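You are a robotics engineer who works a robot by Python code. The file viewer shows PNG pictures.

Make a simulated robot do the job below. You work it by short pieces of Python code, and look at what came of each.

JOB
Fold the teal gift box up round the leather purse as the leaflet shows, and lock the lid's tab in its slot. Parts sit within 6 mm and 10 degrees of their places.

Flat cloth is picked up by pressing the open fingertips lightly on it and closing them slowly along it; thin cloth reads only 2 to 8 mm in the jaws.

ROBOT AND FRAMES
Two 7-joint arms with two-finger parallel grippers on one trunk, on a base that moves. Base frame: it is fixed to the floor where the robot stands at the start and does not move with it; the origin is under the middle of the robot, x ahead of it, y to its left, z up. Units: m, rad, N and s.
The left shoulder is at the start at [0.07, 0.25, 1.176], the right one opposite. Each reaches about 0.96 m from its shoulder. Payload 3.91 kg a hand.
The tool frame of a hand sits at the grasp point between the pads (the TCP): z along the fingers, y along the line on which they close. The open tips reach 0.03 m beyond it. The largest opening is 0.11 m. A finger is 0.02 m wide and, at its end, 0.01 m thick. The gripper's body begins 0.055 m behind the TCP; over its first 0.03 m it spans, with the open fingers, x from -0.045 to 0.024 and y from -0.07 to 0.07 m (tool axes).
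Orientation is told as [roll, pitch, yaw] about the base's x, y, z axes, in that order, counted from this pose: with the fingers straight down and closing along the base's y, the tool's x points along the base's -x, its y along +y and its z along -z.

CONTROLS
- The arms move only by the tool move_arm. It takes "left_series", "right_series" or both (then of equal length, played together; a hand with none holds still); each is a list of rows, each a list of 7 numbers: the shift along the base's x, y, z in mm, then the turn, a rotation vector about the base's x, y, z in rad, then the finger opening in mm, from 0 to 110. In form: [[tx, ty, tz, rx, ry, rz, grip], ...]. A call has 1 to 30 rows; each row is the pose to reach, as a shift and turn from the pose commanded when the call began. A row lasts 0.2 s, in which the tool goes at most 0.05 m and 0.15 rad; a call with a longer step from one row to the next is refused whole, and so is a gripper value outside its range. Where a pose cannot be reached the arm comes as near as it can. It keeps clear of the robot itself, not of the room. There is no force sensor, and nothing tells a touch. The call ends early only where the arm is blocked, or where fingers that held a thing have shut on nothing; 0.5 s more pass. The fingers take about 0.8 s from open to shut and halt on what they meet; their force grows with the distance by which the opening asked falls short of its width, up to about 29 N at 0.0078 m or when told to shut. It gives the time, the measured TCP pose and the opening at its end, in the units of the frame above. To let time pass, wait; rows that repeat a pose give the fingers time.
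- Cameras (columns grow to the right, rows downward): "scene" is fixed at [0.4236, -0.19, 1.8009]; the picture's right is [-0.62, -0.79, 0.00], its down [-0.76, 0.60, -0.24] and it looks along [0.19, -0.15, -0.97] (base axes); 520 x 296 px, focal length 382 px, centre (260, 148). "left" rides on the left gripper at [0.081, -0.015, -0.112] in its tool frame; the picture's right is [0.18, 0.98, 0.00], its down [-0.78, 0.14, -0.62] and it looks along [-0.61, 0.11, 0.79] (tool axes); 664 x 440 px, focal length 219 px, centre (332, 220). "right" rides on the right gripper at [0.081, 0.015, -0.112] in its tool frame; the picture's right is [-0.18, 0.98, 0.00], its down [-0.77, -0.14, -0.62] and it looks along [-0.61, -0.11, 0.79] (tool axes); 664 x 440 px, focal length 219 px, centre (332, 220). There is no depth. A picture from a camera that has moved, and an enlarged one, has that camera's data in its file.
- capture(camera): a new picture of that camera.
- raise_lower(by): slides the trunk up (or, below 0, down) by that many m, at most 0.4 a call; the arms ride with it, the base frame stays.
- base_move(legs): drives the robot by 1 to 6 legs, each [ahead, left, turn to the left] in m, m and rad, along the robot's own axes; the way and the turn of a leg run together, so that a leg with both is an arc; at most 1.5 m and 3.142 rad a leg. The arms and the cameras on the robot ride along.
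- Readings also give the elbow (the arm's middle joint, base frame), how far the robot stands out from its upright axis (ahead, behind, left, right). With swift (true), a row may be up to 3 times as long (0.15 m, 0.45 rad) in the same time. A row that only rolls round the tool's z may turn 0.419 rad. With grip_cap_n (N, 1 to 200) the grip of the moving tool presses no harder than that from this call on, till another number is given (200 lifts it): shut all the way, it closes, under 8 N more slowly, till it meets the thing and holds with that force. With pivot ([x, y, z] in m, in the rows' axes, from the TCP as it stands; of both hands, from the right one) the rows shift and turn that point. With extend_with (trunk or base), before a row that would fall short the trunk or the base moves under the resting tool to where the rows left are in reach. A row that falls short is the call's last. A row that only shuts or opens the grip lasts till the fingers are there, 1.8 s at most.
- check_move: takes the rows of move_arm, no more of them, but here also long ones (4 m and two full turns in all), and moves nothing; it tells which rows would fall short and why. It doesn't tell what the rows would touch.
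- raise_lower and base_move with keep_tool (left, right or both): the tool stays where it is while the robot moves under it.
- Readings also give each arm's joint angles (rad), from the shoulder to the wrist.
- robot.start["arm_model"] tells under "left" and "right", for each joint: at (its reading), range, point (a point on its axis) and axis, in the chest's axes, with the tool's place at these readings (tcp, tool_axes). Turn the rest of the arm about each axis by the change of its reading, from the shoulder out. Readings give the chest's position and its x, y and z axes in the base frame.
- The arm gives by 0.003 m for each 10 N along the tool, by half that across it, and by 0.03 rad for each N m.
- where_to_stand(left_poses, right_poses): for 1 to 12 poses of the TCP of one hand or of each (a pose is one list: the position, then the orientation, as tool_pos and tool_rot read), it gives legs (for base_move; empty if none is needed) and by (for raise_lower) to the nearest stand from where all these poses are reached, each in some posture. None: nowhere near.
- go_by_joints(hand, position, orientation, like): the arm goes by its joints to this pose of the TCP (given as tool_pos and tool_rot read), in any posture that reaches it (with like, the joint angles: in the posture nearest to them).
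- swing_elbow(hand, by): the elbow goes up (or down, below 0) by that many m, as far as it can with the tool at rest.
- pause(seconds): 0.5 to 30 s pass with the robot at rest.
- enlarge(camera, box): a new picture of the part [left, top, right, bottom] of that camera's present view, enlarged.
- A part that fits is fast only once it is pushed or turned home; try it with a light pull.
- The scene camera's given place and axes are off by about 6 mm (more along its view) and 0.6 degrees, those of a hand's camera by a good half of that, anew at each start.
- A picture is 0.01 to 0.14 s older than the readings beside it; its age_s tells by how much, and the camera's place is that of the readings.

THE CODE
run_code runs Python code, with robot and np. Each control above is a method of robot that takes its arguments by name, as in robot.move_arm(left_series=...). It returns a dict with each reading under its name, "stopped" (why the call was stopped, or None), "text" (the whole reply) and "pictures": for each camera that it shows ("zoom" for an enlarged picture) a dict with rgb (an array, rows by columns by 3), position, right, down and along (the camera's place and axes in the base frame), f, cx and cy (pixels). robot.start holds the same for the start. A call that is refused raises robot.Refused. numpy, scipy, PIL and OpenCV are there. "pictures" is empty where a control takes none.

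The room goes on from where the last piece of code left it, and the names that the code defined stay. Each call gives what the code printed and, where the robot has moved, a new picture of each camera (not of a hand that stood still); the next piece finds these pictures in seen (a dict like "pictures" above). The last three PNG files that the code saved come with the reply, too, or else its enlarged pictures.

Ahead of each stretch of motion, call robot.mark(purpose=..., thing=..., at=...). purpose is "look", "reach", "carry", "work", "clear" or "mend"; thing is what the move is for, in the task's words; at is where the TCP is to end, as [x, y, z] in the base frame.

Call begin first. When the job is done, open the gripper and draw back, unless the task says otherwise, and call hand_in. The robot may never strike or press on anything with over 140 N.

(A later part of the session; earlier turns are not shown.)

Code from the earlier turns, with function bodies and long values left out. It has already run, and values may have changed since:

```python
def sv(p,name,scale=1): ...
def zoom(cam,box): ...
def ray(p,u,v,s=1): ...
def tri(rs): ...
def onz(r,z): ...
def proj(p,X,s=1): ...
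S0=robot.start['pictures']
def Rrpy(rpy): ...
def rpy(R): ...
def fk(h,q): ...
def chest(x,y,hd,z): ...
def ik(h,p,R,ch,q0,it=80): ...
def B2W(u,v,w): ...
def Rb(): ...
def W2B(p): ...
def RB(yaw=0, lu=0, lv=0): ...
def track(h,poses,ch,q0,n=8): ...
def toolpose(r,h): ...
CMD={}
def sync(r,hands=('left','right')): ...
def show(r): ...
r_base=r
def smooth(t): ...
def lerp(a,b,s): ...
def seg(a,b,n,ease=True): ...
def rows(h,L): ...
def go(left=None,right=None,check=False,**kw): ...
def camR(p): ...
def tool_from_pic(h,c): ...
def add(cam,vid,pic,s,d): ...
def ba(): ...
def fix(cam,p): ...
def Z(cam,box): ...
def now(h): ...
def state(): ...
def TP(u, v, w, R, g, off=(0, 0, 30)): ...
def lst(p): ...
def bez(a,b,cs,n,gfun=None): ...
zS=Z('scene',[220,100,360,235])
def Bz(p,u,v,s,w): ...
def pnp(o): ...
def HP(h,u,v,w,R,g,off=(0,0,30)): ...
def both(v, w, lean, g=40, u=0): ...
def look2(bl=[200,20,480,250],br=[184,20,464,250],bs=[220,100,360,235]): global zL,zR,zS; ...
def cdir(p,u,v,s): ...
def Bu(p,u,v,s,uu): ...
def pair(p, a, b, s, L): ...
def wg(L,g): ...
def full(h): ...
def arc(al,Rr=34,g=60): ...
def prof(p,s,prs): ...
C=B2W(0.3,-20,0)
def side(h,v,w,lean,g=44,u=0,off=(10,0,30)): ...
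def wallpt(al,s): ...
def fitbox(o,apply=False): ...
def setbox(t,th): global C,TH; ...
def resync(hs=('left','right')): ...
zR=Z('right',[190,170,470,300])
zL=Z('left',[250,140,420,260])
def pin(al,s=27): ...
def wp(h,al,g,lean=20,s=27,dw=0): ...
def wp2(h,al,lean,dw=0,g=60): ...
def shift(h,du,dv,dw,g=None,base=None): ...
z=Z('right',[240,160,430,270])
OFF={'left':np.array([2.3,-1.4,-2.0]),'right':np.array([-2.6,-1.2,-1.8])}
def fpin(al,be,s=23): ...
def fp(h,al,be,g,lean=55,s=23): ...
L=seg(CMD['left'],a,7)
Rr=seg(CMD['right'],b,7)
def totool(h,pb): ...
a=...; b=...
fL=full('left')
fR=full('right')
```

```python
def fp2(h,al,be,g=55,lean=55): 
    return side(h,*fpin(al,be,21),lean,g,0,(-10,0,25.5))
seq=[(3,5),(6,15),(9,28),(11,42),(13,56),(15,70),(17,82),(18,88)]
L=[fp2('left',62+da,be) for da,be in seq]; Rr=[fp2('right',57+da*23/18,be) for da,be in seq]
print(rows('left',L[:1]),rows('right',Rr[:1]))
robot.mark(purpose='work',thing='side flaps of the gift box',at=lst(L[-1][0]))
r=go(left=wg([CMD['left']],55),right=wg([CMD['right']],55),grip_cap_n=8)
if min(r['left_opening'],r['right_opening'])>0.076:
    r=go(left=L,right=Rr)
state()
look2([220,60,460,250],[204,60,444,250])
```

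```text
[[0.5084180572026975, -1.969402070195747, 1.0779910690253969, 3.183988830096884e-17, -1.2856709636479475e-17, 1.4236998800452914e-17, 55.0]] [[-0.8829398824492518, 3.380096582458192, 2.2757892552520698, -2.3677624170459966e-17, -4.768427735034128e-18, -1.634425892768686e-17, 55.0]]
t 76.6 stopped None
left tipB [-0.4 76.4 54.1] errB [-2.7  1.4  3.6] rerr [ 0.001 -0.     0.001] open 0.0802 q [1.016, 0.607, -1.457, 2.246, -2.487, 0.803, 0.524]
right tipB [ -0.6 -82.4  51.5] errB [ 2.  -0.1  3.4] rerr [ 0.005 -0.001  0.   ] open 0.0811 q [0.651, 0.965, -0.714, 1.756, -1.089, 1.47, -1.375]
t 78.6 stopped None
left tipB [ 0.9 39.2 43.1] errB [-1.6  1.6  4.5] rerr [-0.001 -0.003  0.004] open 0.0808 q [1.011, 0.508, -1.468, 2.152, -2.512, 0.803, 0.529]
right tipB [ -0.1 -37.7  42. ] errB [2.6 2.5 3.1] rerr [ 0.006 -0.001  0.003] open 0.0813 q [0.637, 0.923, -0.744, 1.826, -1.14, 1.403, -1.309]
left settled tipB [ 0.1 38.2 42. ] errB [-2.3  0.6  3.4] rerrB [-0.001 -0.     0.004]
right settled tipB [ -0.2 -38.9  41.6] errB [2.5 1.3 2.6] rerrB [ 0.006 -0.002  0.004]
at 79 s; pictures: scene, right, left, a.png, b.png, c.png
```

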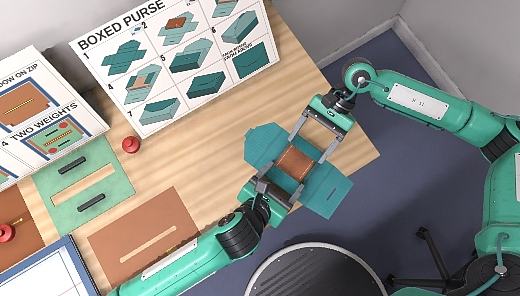

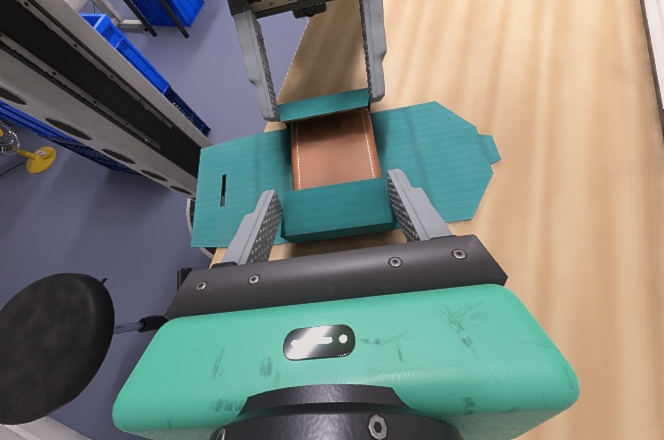

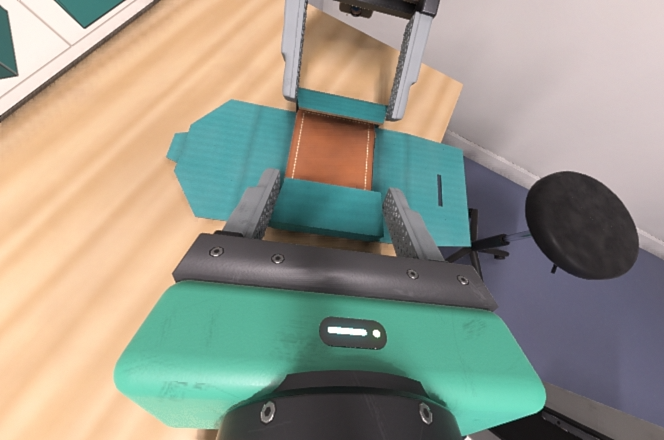

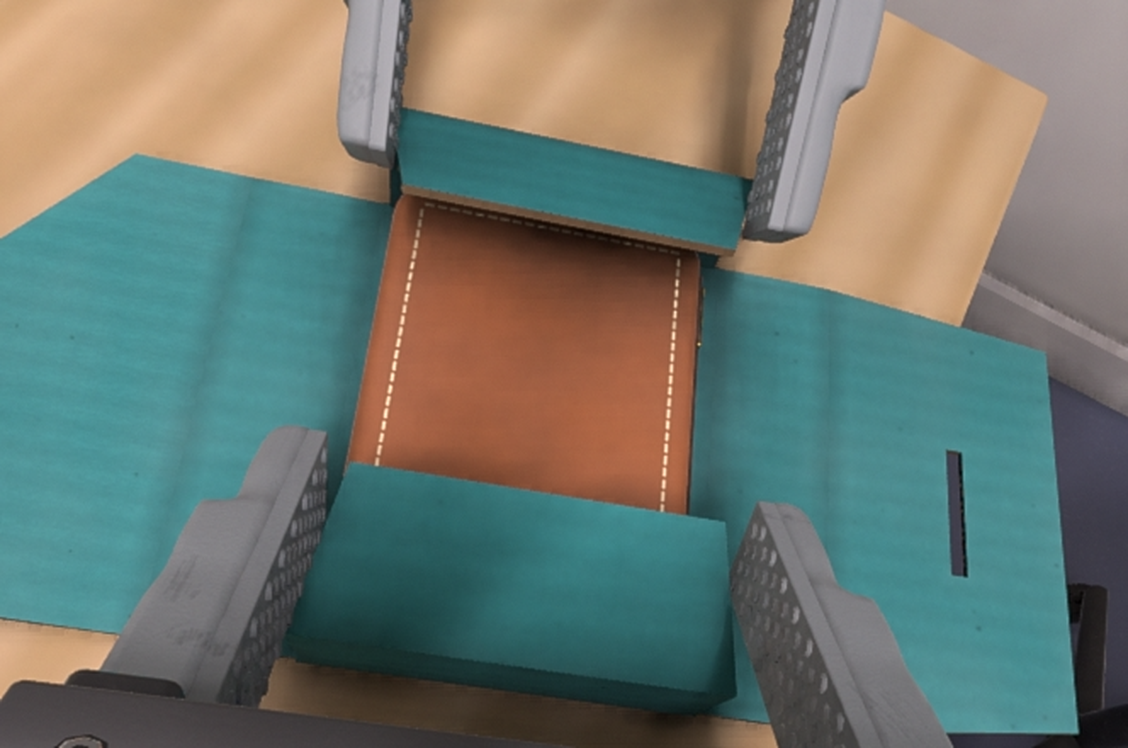

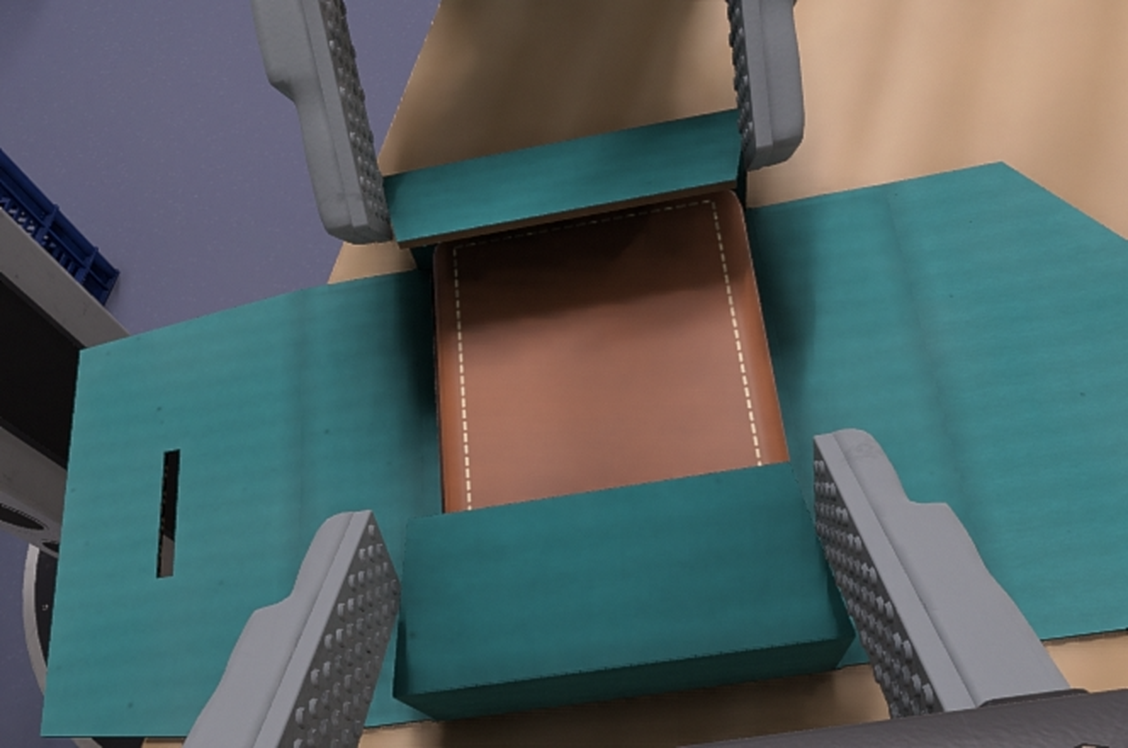

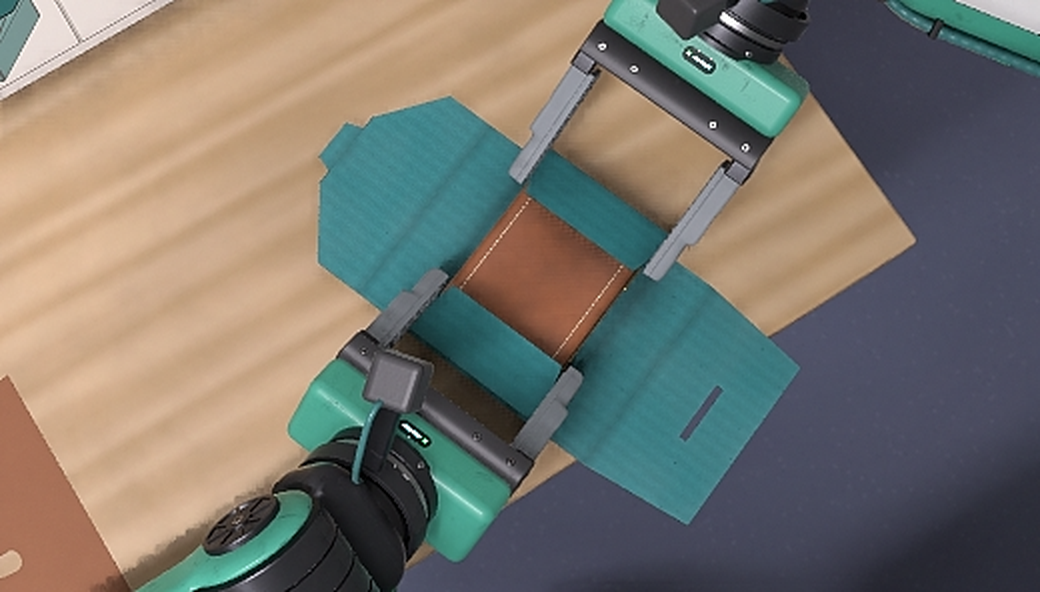

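```python
prof(zL,1.7,[((297,661),(693,716),91.2),((289,636),(737,697),91.2),((348,462),(726,523),75.2)])
prof(zR,1.7,[((439,722),(838,667),91.2),((392,697),(853,634),91.2),((408,518),(789,462),75.2)])
from scipy.spatial import cKDTree
def boxpts(x,y,z,st=6):
    g=np.array(np.meshgrid(*[np.linspace(a,b,max(2,int(abs(b-a)/st)+1)) for a,b in (x,y,z)])).reshape(3,-1).T
    return g
def handpts(h,pose,op=None):
    g=(pose[2] if op is None else op)/2; P_=[]
    for s in (1,-1):
        P_+=[boxpts((-10,10),(s*g,s*(g+10)),(2,30),3),boxpts((-11,11),(s*g,s*(g+15)),(-55,2),4)]
    P_.append(boxpts((-45,24),(-72,72),(-105,-55)))
    th=np.linspace(0,2*np.pi,30)
    for z in np.arange(-105,-245,-8):
        rr=42 if z>-140 else 55
        P_.append(np.c_[rr*np.cos(th),rr*np.sin(th),0*th+z])
    cy=-15 if h=='left' else 15
    P_.append(boxpts((64,108),(cy-18,cy+18),(-142,-98))); P_.append(boxpts((35,70),(cy-8,cy+8),(-130,-112)))
    Q=np.vstack(P_)/1000
    return ((pose[0]+Q@pose[1].T)-C)@Rb()*1000
def gap(a,b,oa=None,ob=None):
    A=handpts('left',a,oa); Bq=handpts('right',b,ob); d,i=cKDTree(A).query(Bq); j=d.argmin(); return round(float(d[j]),1),Bq[j].round(0).tolist()
def RH(u,v,w,lu,g,off=(-10,0,30),lv=0,yaw=0): return HP('right',u,v,w,RB(yaw,lu,lv),g,off)
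print(gap(fp2('left',62,95),RH(26,-16,50,15,110),81),gap(fp2('left',90,90),RH(26,0,32,15,76),81))
def LF(u,v,w,fw,lv,g=0,off=(-10,-10,30)):
    return HP('left',u,v,w,RB(90,-fw,lv),g,off)
print(W2B(LF(0,0,0,20,35)[0]), gap(LF(-35,10,42,20,35),RH(26,0,24,15,76)))
chn=(np.array(r['chest position']),np.array(r['chest axes']).T)
for o in track('right',[x[:2] for x in (RH(26,-16,50,15,110),RH(26,0,24,15,76),RH(160,0,0,0,40),RH(170,0,0,15,40),RH(60,0,90,20,40),RH(10,0,40,25,40))],chn,r['right_joint angles']): print(o[0].round(2),round(o[1],4),o[3].round(2))
for o in track('left',[x[:2] for x in (LF(-150,10,-20,20,35),LF(-80,10,30,20,35),LF(-35,10,42,20,35),LF(-25,10,34,0,35))],chn,r['left_joint angles']): print(o[0].round(2),round(o[1],4),o[3].round(2))
print(tri([ray(S0['left'],2,336),ray(r_base['pictures']['left'] if r_base['pictures'] else S0['left'],2,336)]) if 0 else '')
```

```text
[array([ 0.8, 65.7,  4.2]), array([-0.6, 66.4, 28.5]), array([ 0.3, 34.8, 43.1])] [(88.3, 24.4), (155.2, 34.8)]
[array([  0.5, -64.7,   2.1]), array([ -0.4, -65.4,  30.1]), array([  0.1, -32.8,  41.5])] [(88.6, 28.0), (160.7, 34.5)]
(17.6, [26.0, 48.0, 57.0]) (9.5, [34.0, 52.0, 65.0])
[-17.4637   7.6158  23.0622] (7.0, [-56.0, 20.0, 182.0])
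[ 1.37  0.67 -1.49  1.89 -1.53  1.75 -2.26] 0.0 [ 0.41 -0.7   1.11]
[ 1.52  0.62 -1.75  1.88 -1.47  1.55 -2.24] 0.0 [ 0.43 -0.68  1.16]
[ 1.5   0.48 -1.75  1.6  -1.64  1.36 -2.36] 0.0 [ 0.46 -0.64  1.15]
[ 1.5   0.34 -1.76  1.33 -1.43  1.56 -2.52] 0.0 [ 0.48 -0.59  1.15]
[ 1.68  0.53 -1.79  1.73 -1.25  1.64 -2.33] 0.0 [ 0.45 -0.66  1.21]
[ 1.63  0.57 -1.87  1.82 -1.25  1.59 -2.29] 0.0 [ 0.44 -0.67  1.19]
[ 1.13 -0.09 -1.86  2.09 -2.76  1.52  0.91] 0.0001 [ 0.52 -0.03  1.  ]
[ 1.47 -0.01 -1.88  2.12 -2.53  1.31  1.02] 0.0 [ 0.56 -0.    1.13]
[ 1.53  0.07 -1.88  2.09 -2.48  1.2   0.95] 0.0 [0.56 0.03 1.15]
[ 1.44  0.22 -1.75  2.01 -2.19  0.96  0.75] 0.0 [0.56 0.09 1.12]
at 79 s; pictures: none, as the robot has not moved
```

```python
def fp3(h,al,be,dw=0,g=55,lean=55,dv=0): 
    v,w=fpin(al,be,21); return side(h,v+dv,w+dw,lean,g,0,(-10,0,25.5))
seq=[(79,94,-0.7),(75,103,-1.5),(69,111,-2),(64,116,-2.3),(62,118,-2.3)]
L=[fp3('left',*x) for x in seq]; Rr=[fp3('right',*x) for x in seq]
robot.mark(purpose='work',thing='side flaps of the gift box',at=lst(L[-1][0]))
r=go(left=L,right=Rr)
state()
look2([220,60,460,250],[204,60,444,250],None)
```

```text
t 79.8 stopped None
left tipB [ 0.2 47.3 31.6] errB [-2.3  1.1  2.7] rerr [-0.    -0.003  0.005] open 0.0806 q [0.988, 0.529, -1.473, 2.159, -2.531, 0.791, 0.52]
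right tipB [ -1.9 -47.   32. ] errB [0.7 1.6 2.8] rerr [0.005 0.001 0.   ] open 0.0813 q [0.623, 0.927, -0.744, 1.801, -1.141, 1.407, -1.34]
left settled tipB [-1.  46.5 32. ] errB [-3.4  0.3  3.2] rerrB [ 0.    -0.001  0.003]
right settled tipB [ -1.4 -47.5  31.3] errB [1.3 1.2 2.2] rerrB [0.002 0.001 0.002]
at 80 s; pictures: scene, right, left, a.png, b.png
```

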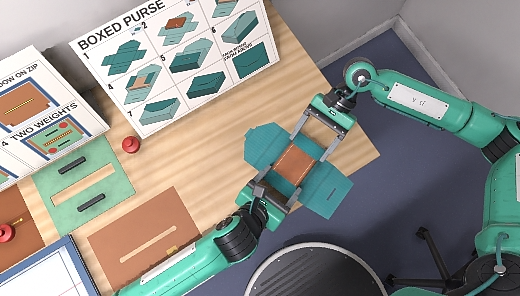

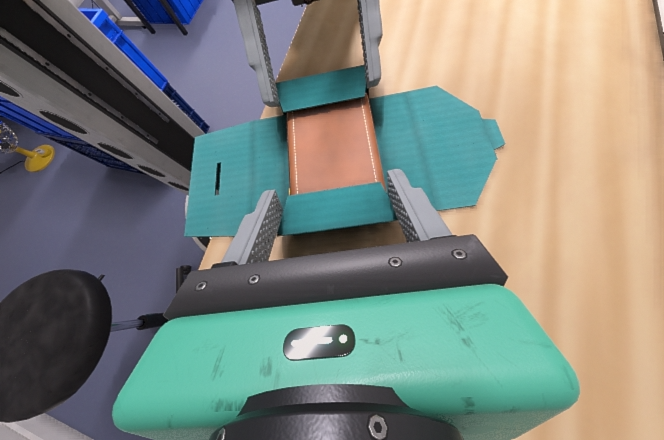

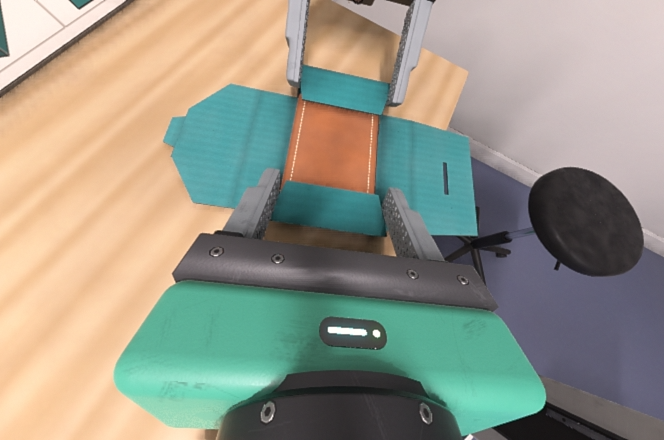

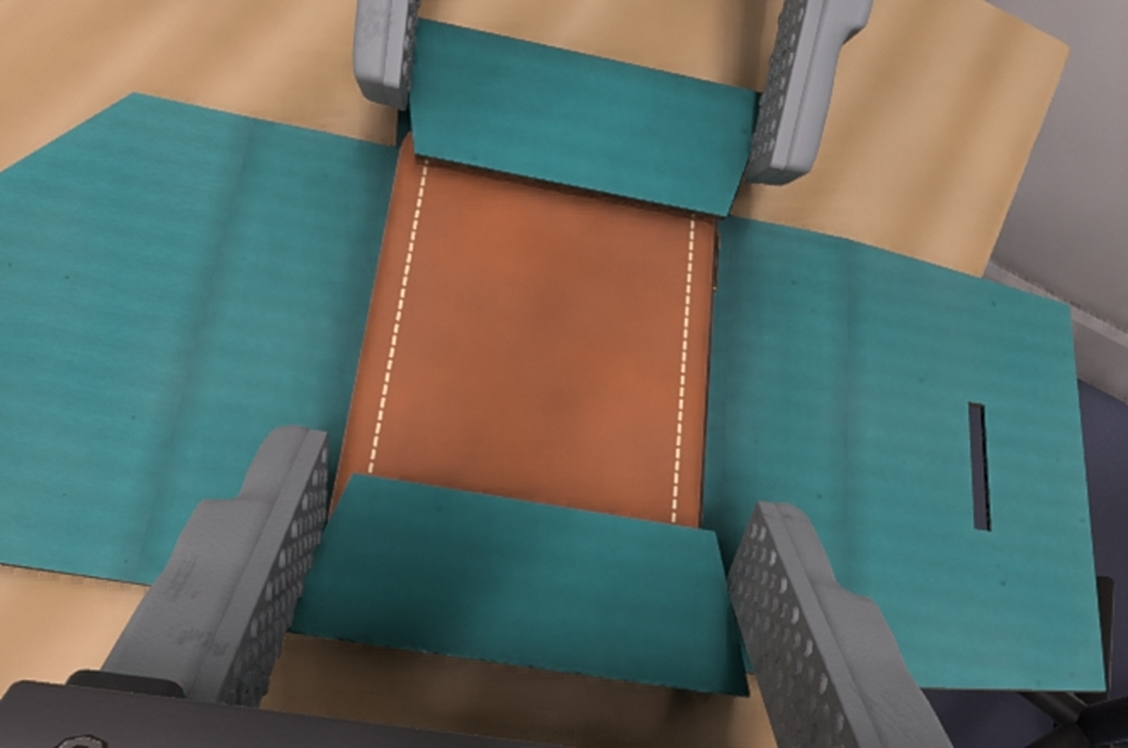

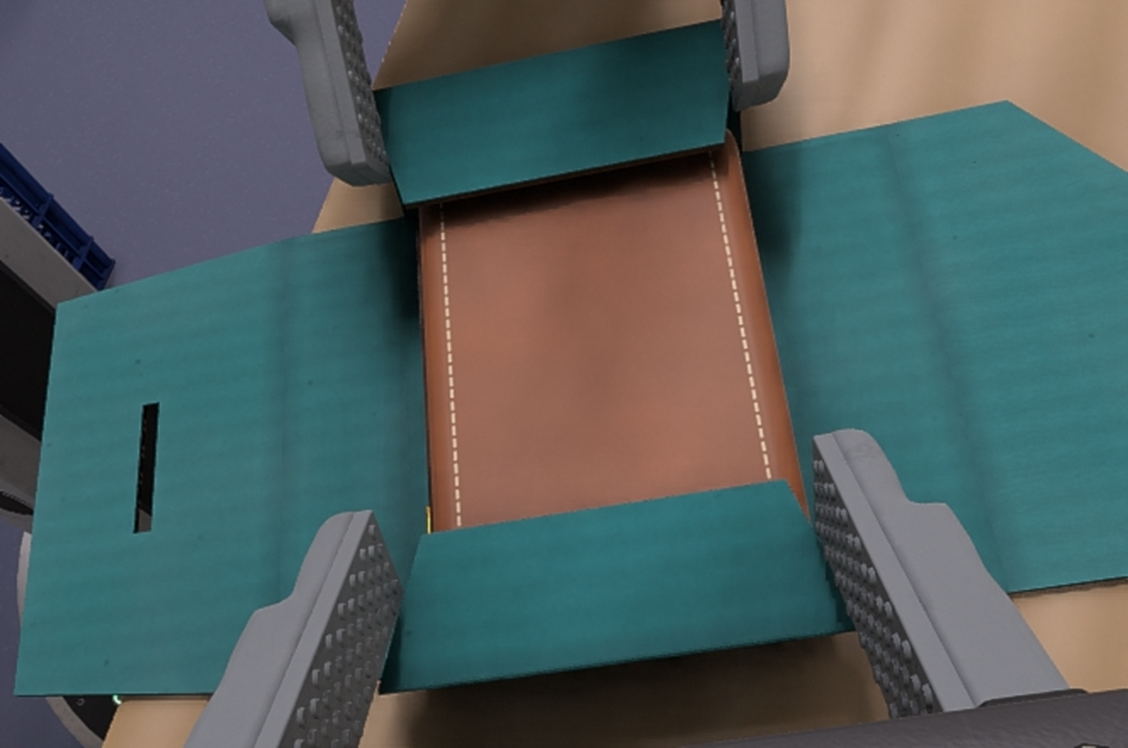

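```python
def T2(a,b): 
    x,e=tri([ray(zL,*a,1.7),ray(zR,*b,1.7)]); return W2B(x).round(1)
lh=(T2((291,632),(724,20))+T2((748,696),(374,91)))/2; lt=(T2((352,474),(725,143))+T2((715,531),(403,203)))/2
rh=(T2((416,18),(855,630))+T2((760,93),(381,694)))/2; rt=(T2((416,153),(787,480))+T2((727,215),(424,533)))/2
for hh,tt in ((lh,lt),(rh,rt)):
    al=np.degrees(np.arctan2(hh[2]-1,abs(hh[1])-64.5)); ga=np.degrees(np.arctan2(tt[2]-hh[2],abs(tt[1])-abs(hh[1])))%360; print(hh,tt,al,ga-al)
print(T2((133,92),(1127,575)) if 0 else '',T2((1105,691),(58,303)),T2((1070,305),(15,695)))
```

```text
[-1.35 76.7  28.45] [-0.7  42.2  26.65] 66.03751102542181 116.94912596505334
[ -1.85 -75.95  29.25] [ -1.1  -41.65  24.1 ] 67.93680838988102 120.60212541154546
 [-146.    56.6    2.4] [-147.   -55.6    2.1]
at 80 s; pictures: none, as the robot has not moved
```

```python
L=[fp3('left',*x) for x in [(62,114,-2),(62,108,-1.7),(62,103,-1.5),(62,101,-1.5)]]
Rr=[fp3('right',*x) for x in [(61,112,-2),(59,100,-1.5),(57,86,-1),(56,78,-0.5)]]
rel=[Rr[-1][0],Rr[-1][1],110]
tgt=RH(24,-24,68,15,110)
path=bez(rel,tgt,[rel[0]+[0,0,0.05],tgt[0]+Rb()@np.array([0,-0.03,0.03])],18)
for i,x in enumerate(path): x[1]=lerp(rel,tgt,np.clip((i)/16.5,0,1))[1]
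print([gap(L[-1],x,81)[0] for x in path]); print([handpts('right',x)[:,2].min().round(0) for x in path])
go(right=Rr+path,check=True)
robot.mark(purpose='clear',thing='side flaps of the gift box',at=lst(rel[0]))
r=go(left=L,right=Rr+[rel])
robot.mark(purpose='reach',thing='side flaps of the gift box',at=lst(tgt[0]))
r=go(right=path)
state()
look2([200,20,480,250],[184,60,464,250])
```

```text
[94.4, 90.1, 86.1, 82.7, 80.0, 77.6, 75.4, 72.8, 69.2, 64.8, 60.1, 54.9, 49.0, 43.0, 37.4, 32.9, 30.3, 28.7]
[np.float64(40.0), np.float64(43.0), np.float64(47.0), np.float64(51.0), np.float64(56.0), np.float64(60.0), np.float64(64.0), np.float64(67.0), np.float64(70.0), np.float64(72.0), np.float64(73.0), np.float64(73.0), np.float64(73.0), np.float64(72.0), np.float64(70.0), np.float64(69.0), np.float64(68.0), np.float64(66.0)]
every row is in reach
t 81.2 stopped None
left tipB [-1.3 48.6 38. ] errB [-3.6  1.6  2.2] rerr [-0.     0.001  0.002] open 0.0803 q [0.997, 0.532, -1.466, 2.169, -2.513, 0.798, 0.52]
right tipB [ -1.8 -58.   47.4] errB [ 0.8 -0.2  2.9] rerr [ 0.005 -0.003 -0.   ] open 0.11 q [0.639, 0.946, -0.726, 1.805, -1.119, 1.428, -1.335]
t 85.8 stopped None
left tipB [ 1.5 48.2 38.8] errB [-1.   1.1  3.1] rerr [ 0.002 -0.001  0.006] open 0.0802 q [0.997, 0.532, -1.466, 2.169, -2.517, 0.799, 0.522]
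right tipB [ 13.6 -24.2  70.7] errB [1.9 1.1 1.9] rerr [-0.001  0.001  0.002] open 0.11 q [1.405, 0.681, -1.473, 1.906, -1.494, 1.777, -2.255]
left settled tipB [ 0.7 48.7 38.6] errB [-1.8  1.6  2.8] rerrB [0.001 0.    0.006]
right settled tipB [ 12.3 -25.2  71.2] errB [0.6 0.  2.4] rerrB [-0.002  0.002  0.003]
at 86 s; pictures: scene, right, left, a.png, b.png, c.png
```

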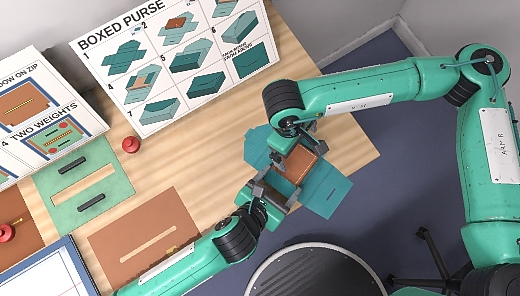

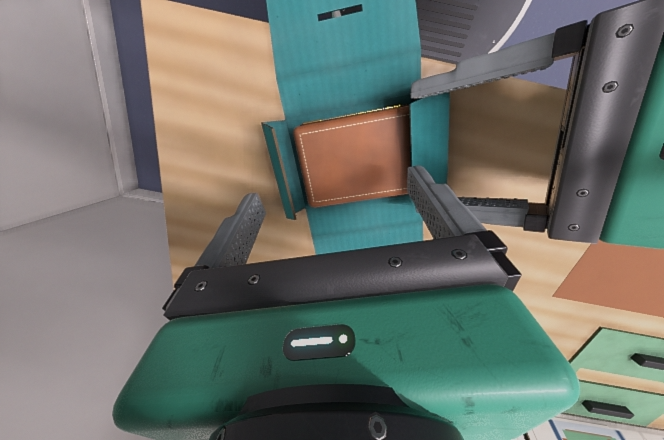

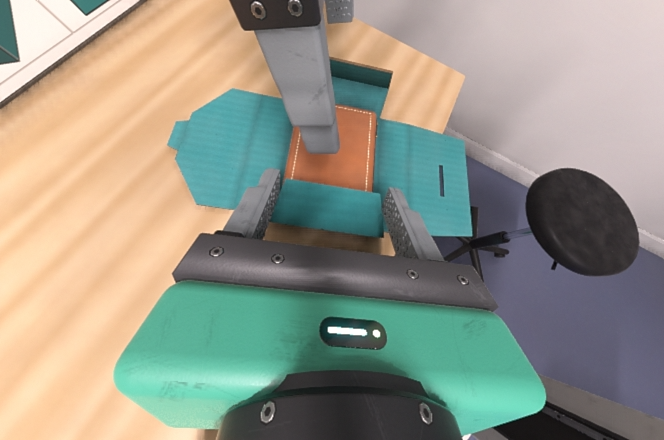

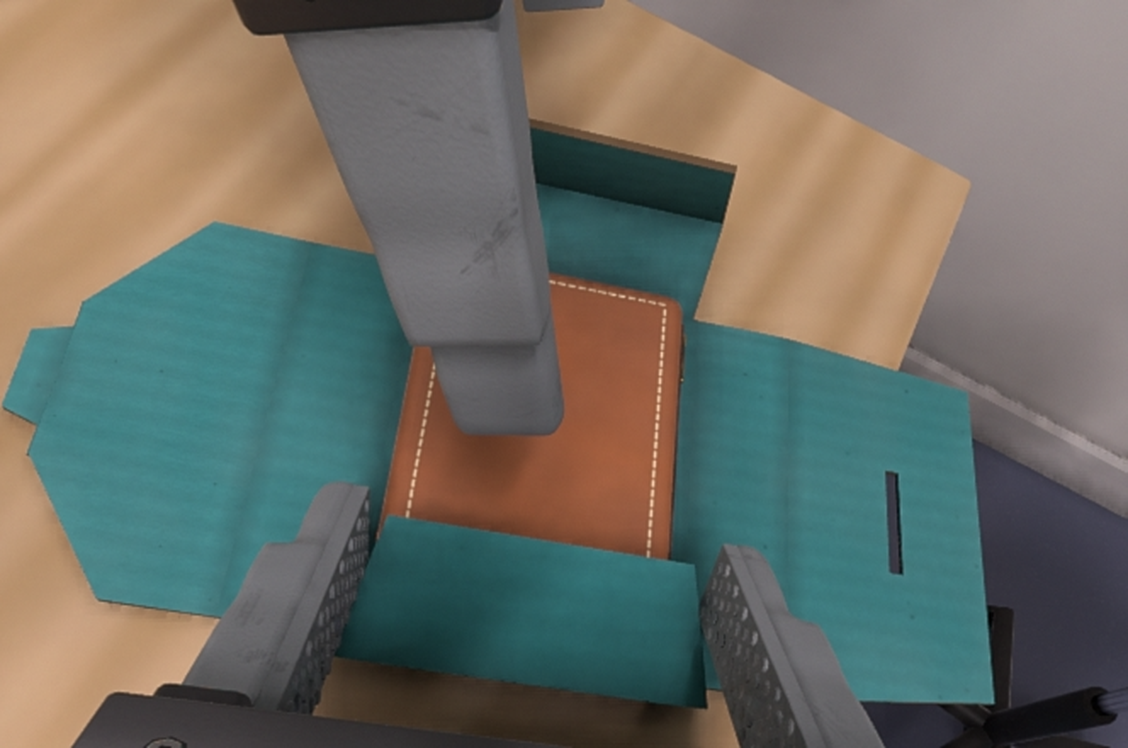

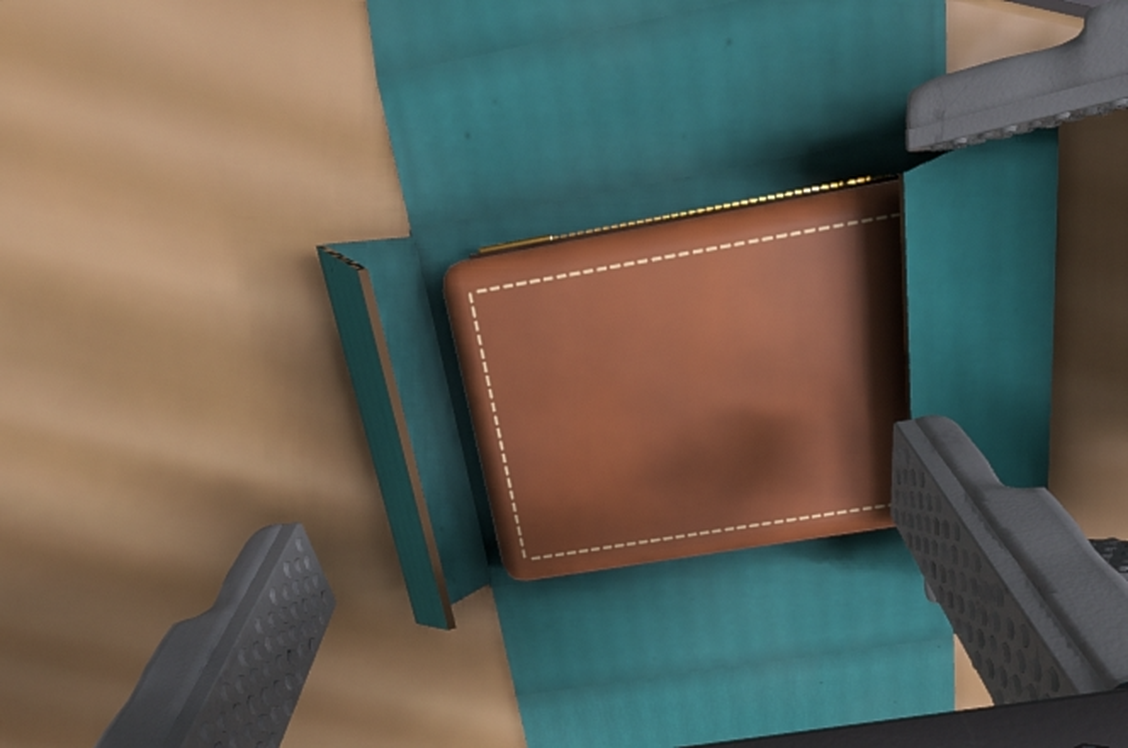

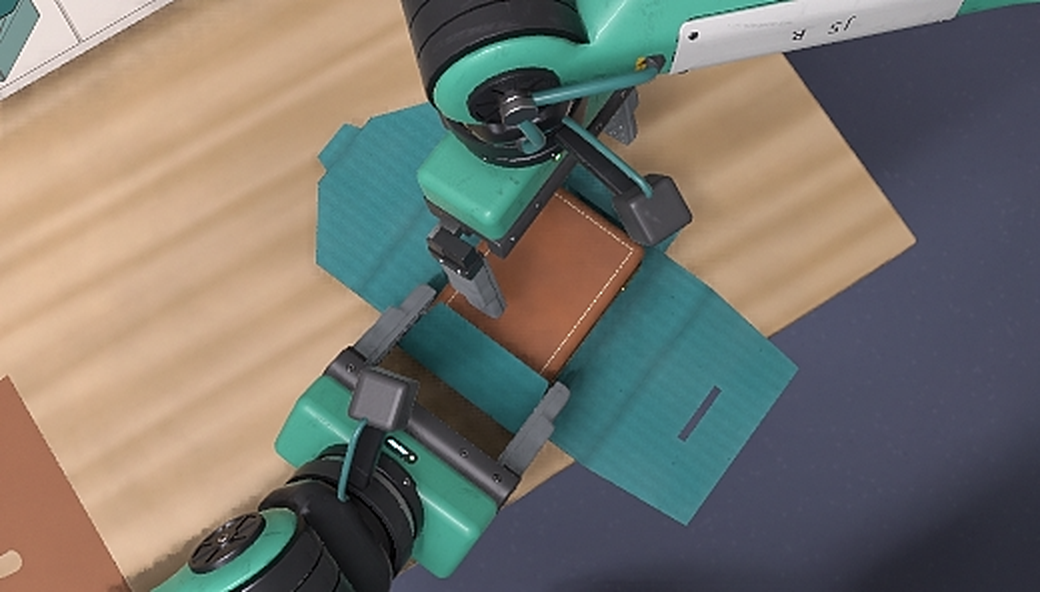

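```python
print('Rtip',T2((737,169),(364,270)),'Rhinge',T2((722,222),(322,246)),'Ltip',T2((695,565),(903,173)),'Lhinge',T2((707,708),(1058,118)))
print('baseFR',T2((694,319),(410,237)),'purse',T2((665,304),(470,292)))
print('Rfinger(left one) front inner corner',T2((563,412),(896,423)))
p,R=now('right'); print(W2B(p+R@np.array([0.0097,0.056,0.03])))
f3=fitbox([(zS,2,'lidL',(316,262)),(zS,2,'frontL',(687,525)),(zS,2,'frontR',(798,369))])
```

```text
Rtip [-38.3 -62.5  55.5] Rhinge [-46.  -79.1  25.6] Ltip [-38.2  44.3  35.5] Lhinge [-44.2  77.9  27.9]
baseFR [-46.6 -65.1  -0.5] purse [-31.2 -49.8  18.8]
Rfinger(left one) front inner corner [ 3.5 32.1 70. ]
[ 2.7512 30.7465 73.6772]
shift [1.5 2. ] turn -0.32 res [[0.9, 0.1], [-0.6, -0.6], [-0.2, 0.5]]
at 86 s; pictures: none, as the robot has not moved
```

```python
setbox([0,0.7],np.radians(-0.2))
OFF['right']=np.array([-1.5,-0.8,-1.5])
def hold(vr,w,vl=37,u=25): return RH(u,(vl+vr)/2,w,15,vl-vr)
Rr=[hold(*x) for x in [(-76,62,34),(-73,53),(-68,49.5),(-59,47.6),(-50.5,43.8),(-43.5,38.2),(-38,32),(-37,30),(-37,29.5)]]
L=[fp3('left',*x) for x in [(63,100,-1.5),(66,99,-1.5),(71,97,-1.3),(77,95,-1),(83,93,-1),(87,92,-1),(88,93,-1),(88,95,-1),(88,95,-1)]]
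print([gap(a,b,81)[0] for a,b in zip(L,Rr)])
robot.mark(purpose='work',thing='side flaps of the gift box',at=lst(Rr[-1][0]))
r=go(left=L,right=Rr)
state()
look2([200,20,480,250],[204,60,484,250],None)
```

```text
[22.7, 19.0, 17.6, 16.6, 13.7, 11.5, 10.2, 9.7, 9.5]
t 88.1 stopped None
left tipB [-0.9 35.3 35.8] errB [-3.2  2.2  3.2] rerr [ 0.    -0.001  0.002] open 0.0801 q [0.997, 0.499, -1.468, 2.135, -2.51, 0.794, 0.508]
right tipB [15.2 -0.4 33.1] errB [1.4 0.4 2.4] rerr [-0.001  0.004 -0.002] open 0.0829 q [1.347, 0.627, -1.506, 1.89, -1.553, 1.726, -2.215]
left settled tipB [ 0.1 35.5 35.2] errB [-2.2  2.5  2.6] rerrB [-0.001  0.001  0.   ]
right settled tipB [15.1 -1.9 32.7] errB [ 1.3 -1.1  2.1] rerrB [-0.001  0.001  0.002]
at 89 s; pictures: scene, right, left, a.png, b.png
```

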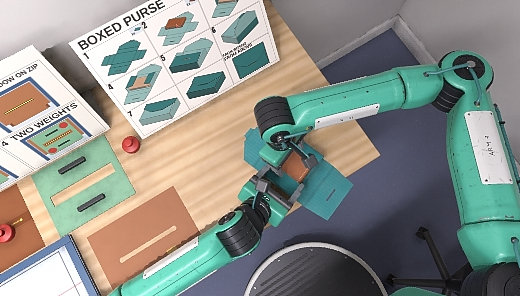

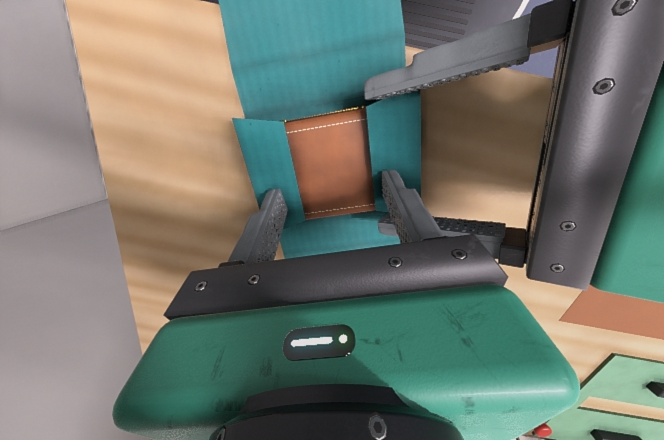

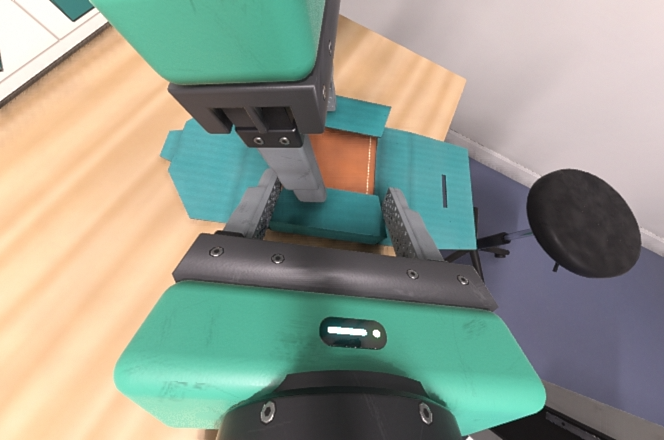

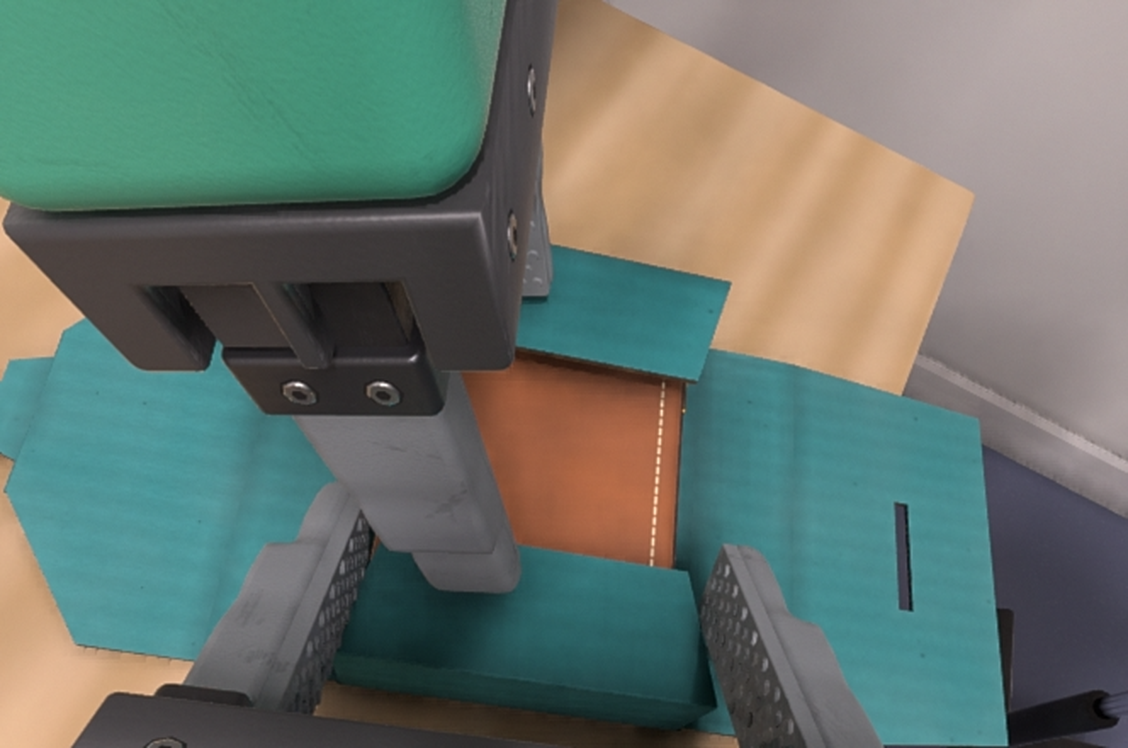

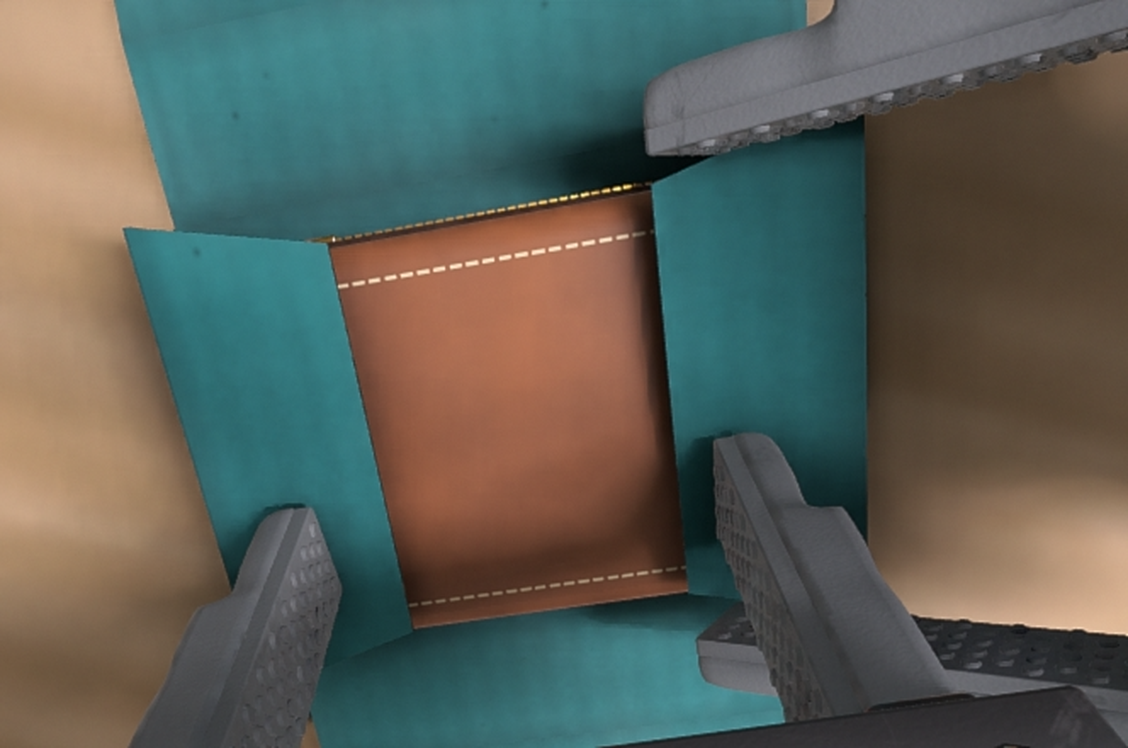

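```python
print('Rtip',T2((696,380),(328,243)),'Rhinge',T2((731,282),(123,227)),'Ltip',T2((688,571),(653,184)),'Lhinge',T2((716,707),(864,103)), 'baseFR',T2((712,349),(174,231)))
fL=full('left'); fitbox([(zL,1.7,'lidL',(76,643)),(zL,1.7,'frontR',(979,419)),(fL,1,'frontL',(476.5,249))])
print('edge',[Bz(zL,*a,1.7,0) for a in [(902,394),(973,195)]])
print(pair(zR,(312,508),(714,438),1.7,84.9), W2B(now('right')[0]+now('right')[1]@np.array([0.0097,0,0.03])))
# lowest / foremost corners of the closed left fingers for a few leans
for fw,lv in ((20,35),(20,45),(10,45),(0,45)):
    R=Rb().T@RB(90,-fw,lv); print(fw,lv,{(x,y):(R@np.array([x,y,0])).round(1).tolist() for x in (-10,10) for y in (-10,10)}, gap(LF(-35,10,42,fw,lv),CMD['right']),gap(LF(-25,10,35,fw,lv),CMD['right']))
```

```text
Rtip [-38.3 -27.1  27.6] Rhinge [-47.1 -62.   29.4] Ltip [-37.9  30.8  27.3] Lhinge [-44.3  65.8  30.1] baseFR [-49.8 -62.7   2.5]
shift [-1.2  0.9] turn -0.52 res [[2.0, 0.5], [-1.1, -0.8], [-0.9, 0.3]]
edge [array([-120.5,  -60.2,    0. ]), array([-156.1, -159.5,    0. ])]
(array([ 10. , -46. ,  16.8]), array([ 9.2, 38.9, 16.8])) [ 5.8249 -1.9076 35.3134]
20 35 {(-10, -10): [11.4, 8.2, -2.0], (-10, 10): [-7.4, 8.2, -8.8], (10, -10): [7.4, -8.2, 8.8], (10, 10): [-11.4, -8.2, 2.0]} (5.9, [-57.0, 20.0, 182.0]) (1.5, [-56.0, 20.0, 188.0])
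20 45 {(-10, -10): [11.8, 7.1, -3.2], (-10, 10): [-7.0, 7.1, -10.1], (10, -10): [7.0, -7.1, 10.1], (10, 10): [-11.8, -7.1, 3.2]} (7.7, [13.0, 71.0, 119.0]) (1.9, [-56.0, 32.0, 188.0])
10 45 {(-10, -10): [11.1, 7.1, -5.2], (-10, 10): [-8.6, 7.1, -8.7], (10, -10): [8.6, -7.1, 8.7], (10, 10): [-11.1, -7.1, 5.2]} (0.7, [-48.0, 20.0, 219.0]) (0.4, [-43.0, 20.0, 211.0])
0 45 {(-10, -10): [10.0, 7.1, -7.1], (-10, 10): [-10.0, 7.1, -7.1], (10, -10): [10.0, -7.1, 7.1], (10, 10): [-10.0, -7.1, 7.1]} (0.2, [-22.0, 20.0, 218.0]) (0.7, [39.0, 71.0, 144.0])
at 89 s; pictures: none, as the robot has not moved
```

```python
setbox([0,0.8],np.radians(-0.3))
def fE(al,be,d):
    a=np.radians(al); b=np.radians(al+be)
    return -46.3-33*np.cos(a)-d*np.cos(b)-0.93*np.sin(b), 0.9+33*np.sin(a)+d*np.sin(b)-0.93*np.cos(b)
def LE(u,w,v=40): return LF(u,v,w,25,40,0,(-10,-10,30))
start=LE(-145.3-2+21*np.tan(np.radians(25)),-21,v=28)
rel=[CMD['left'][0],CMD['left'][1],100]
out=shift('left',-4,36,22,g=100)
path=seg(rel,out,4,ease=False)+bez(out,start,[out[0]+Rb()@np.array([-0.05,0.03,0.02]),start[0]+Rb()@np.array([-0.04,0.02,0.06])],16,lambda s:0)
def flatclear(x,op=None):
    Q=handpts('left',x,op); m=(Q[:,0]>-146)&(Q[:,0]<-46)&(abs(Q[:,1])<65); return round(float(Q[m,2].min()),1) if m.any() else None
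print([gap(x,CMD['right'],100 if i<8 else 30,83)[0] for i,x in enumerate(path)]); print([flatclear(x,100 if i<8 else 0) for i,x in enumerate(path)])
go(left=path,check=True)
Q=handpts('left',start); m=abs(Q[:,2]-1)<1.5; print(Q[m].min(0),Q[m].max(0))
```

```text
[17.1, 16.8, 16.1, 16.1, 13.5, 13.8, 15.9, 16.6, 45.2, 60.9, 68.6, 79.6, 88.9, 90.4, 95.0, 100.8, 105.8, 109.5, 111.8, 113.0]
[29.9, 35.4, 40.9, 60.1, None, None, None, None, None, None, 54.7, 41.3, 29.3, 20.9, 14.8, 7.6, -0.3, -10.3, -19.4, -27.2]
every row is in reach
[-237.3328   23.2778   -0.4614] [-140.6645  124.1182    2.4607]
at 89 s; pictures: scene
```

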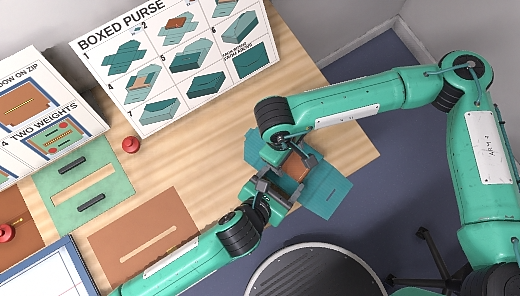

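```python
def LE(u,w,v=40,lv=40): return LF(u,v,w,25,lv,0,(-10,-10,30))
start=LE(-145.3-4+14*np.tan(np.radians(25)),-14,v=28,lv=28)
path=seg(rel,out,4,ease=False)+bez(out,start,[out[0]+Rb()@np.array([-0.07,0.03,0.02]),start[0]+Rb()@np.array([-0.06,0.02,0.05])],16,lambda s:0)
print([gap(x,CMD['right'],100 if i<8 else 30,83)[0] for i,x in enumerate(path)]); fc=[flatclear(x,100 if i<8 else 0) for i,x in enumerate(path)]; print(fc)
go(left=path,check=True)
Q=handpts('left',start); m=abs(Q[:,2]-1)<1.5; print(Q[m].min(0),Q[m].max(0))
for x in path[-5:]:
    Q=handpts('left',x); m=(abs(Q[:,2]-1)<2)&(Q[:,1]<60); print(Q[m,0].max() if m.any() else None)
CMD['right'][2]=80
dn=shift('right',0,0,-5.5)
robot.mark(purpose='clear',thing='side flaps of the gift box',at=lst(out[0]))
r=go(left=[rel])
robot.mark(purpose='reach',thing='front flap of the gift box',at=lst(start[0]))
r=go(left=path,right=seg(CMD['right'],dn,5))
state()
look2([200,60,480,250],[204,0,484,250])
```

```text
[17.1, 16.8, 16.1, 16.1, 12.5, 14.0, 16.2, 17.4, 56.7, 66.4, 73.8, 85.1, 85.2, 89.4, 95.2, 100.2, 103.2, 104.1, 103.3, 101.4]
[29.9, 35.4, 40.9, 60.1, None, None, None, None, None, None, 50.4, 40.0, 30.5, 26.7, None, 110.1, 96.8, 87.4, 76.5, -17.4]
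left hand would fall short: row 17 (row 17: the arm would meet the robot's body; short by 0.009 m and 0.035 rad; another posture of the arm reaches the last pose; with extend_with the robot looks for a place from which the rows are in reach)
[-239.5624   13.3228   -0.3685] [-147.7608   97.4082    2.4722]
None
-158.72671649664392
-153.91396358194925
-151.02505064834386
-147.59895990965
t 89.6 stopped None
left tipB [-0.7 34.8 35.8] errB [-2.9  2.5  3.2] rerr [-0. -0.  0.] open 0.1002 q [0.998, 0.499, -1.468, 2.135, -2.506, 0.794, 0.508]
right tipB [15.  -1.3 33.3] errB [1.2 0.3 2.7] rerr [0.001 0.001 0.004] open 0.0739 q [1.347, 0.63, -1.504, 1.894, -1.555, 1.724, -2.22]
t 93.5 stopped None
left tipB [-169.    31.7   12.3] errB [-15.3  16.3  27.7] rerr [-0.106  0.056 -0.019] open 0.0551 q [1.1, -0.068, -1.792, 2.224, -2.737, 1.689, 0.897]
right tipB [14.9 -0.3 28.9] errB [1.1 1.3 3.7] rerr [-0.004  0.003  0.003] open 0.0794 q [1.344, 0.625, -1.51, 1.887, -1.562, 1.723, -2.22]
time_s: 93.5
left_tool_pos: [0.3338, -0.3681, 0.8857]
left_tool_rot: [-0.419, 0.544, 1.606]
left_opening: 0.0551
left_joint angles: [1.1, -0.068, -1.792, 2.224, -2.737, 1.689, 0.897]
left_elbow: [0.5121, -0.0176, 0.9917]
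left hand out of reach, approached as far as the arm can: row 17 (row 17: the arm would meet the robot's body; short by 0.008 m and 0.035 rad)
right_tool_pos: [0.5403, -0.3665, 0.9078]
right_tool_rot: [-0.003, 0.266, 0.251]
right_opening: 0.0794
right_joint angles: [1.344, 0.625, -1.51, 1.887, -1.562, 1.723, -2.22]
right_elbow: [0.4203, -0.6827, 1.1004]
left joints allow a turn about the tool's z of: [1.047, -2.269]
right joints allow a turn about the tool's z of: [5.236, -0.698]
trunk travel left (down, up): [-0.612, 0.328]
robot x, y, heading: [0.0693, -0.1795, -0.1]
stands out: [0.59, 0.29, 0.312, 0.538]
chest position: [0.0731, -0.1805, 1.1757]
chest axes: [[0.995, -0.0997, -0.003], [0.0997, 0.995, 0.0009], [0.0029, -0.0012, 1.0]]
left settled tipB [-169.2   33.4   13.2] errB [-15.4  17.9  28.6] rerrB [-0.089  0.082 -0.018]
right settled tipB [14.6 -1.4 30.3] errB [0.8 0.2 5.2] rerrB [-0.003  0.003  0.004]
at 97 s; pictures: scene, right, left, a.png, b.png, c.png
```

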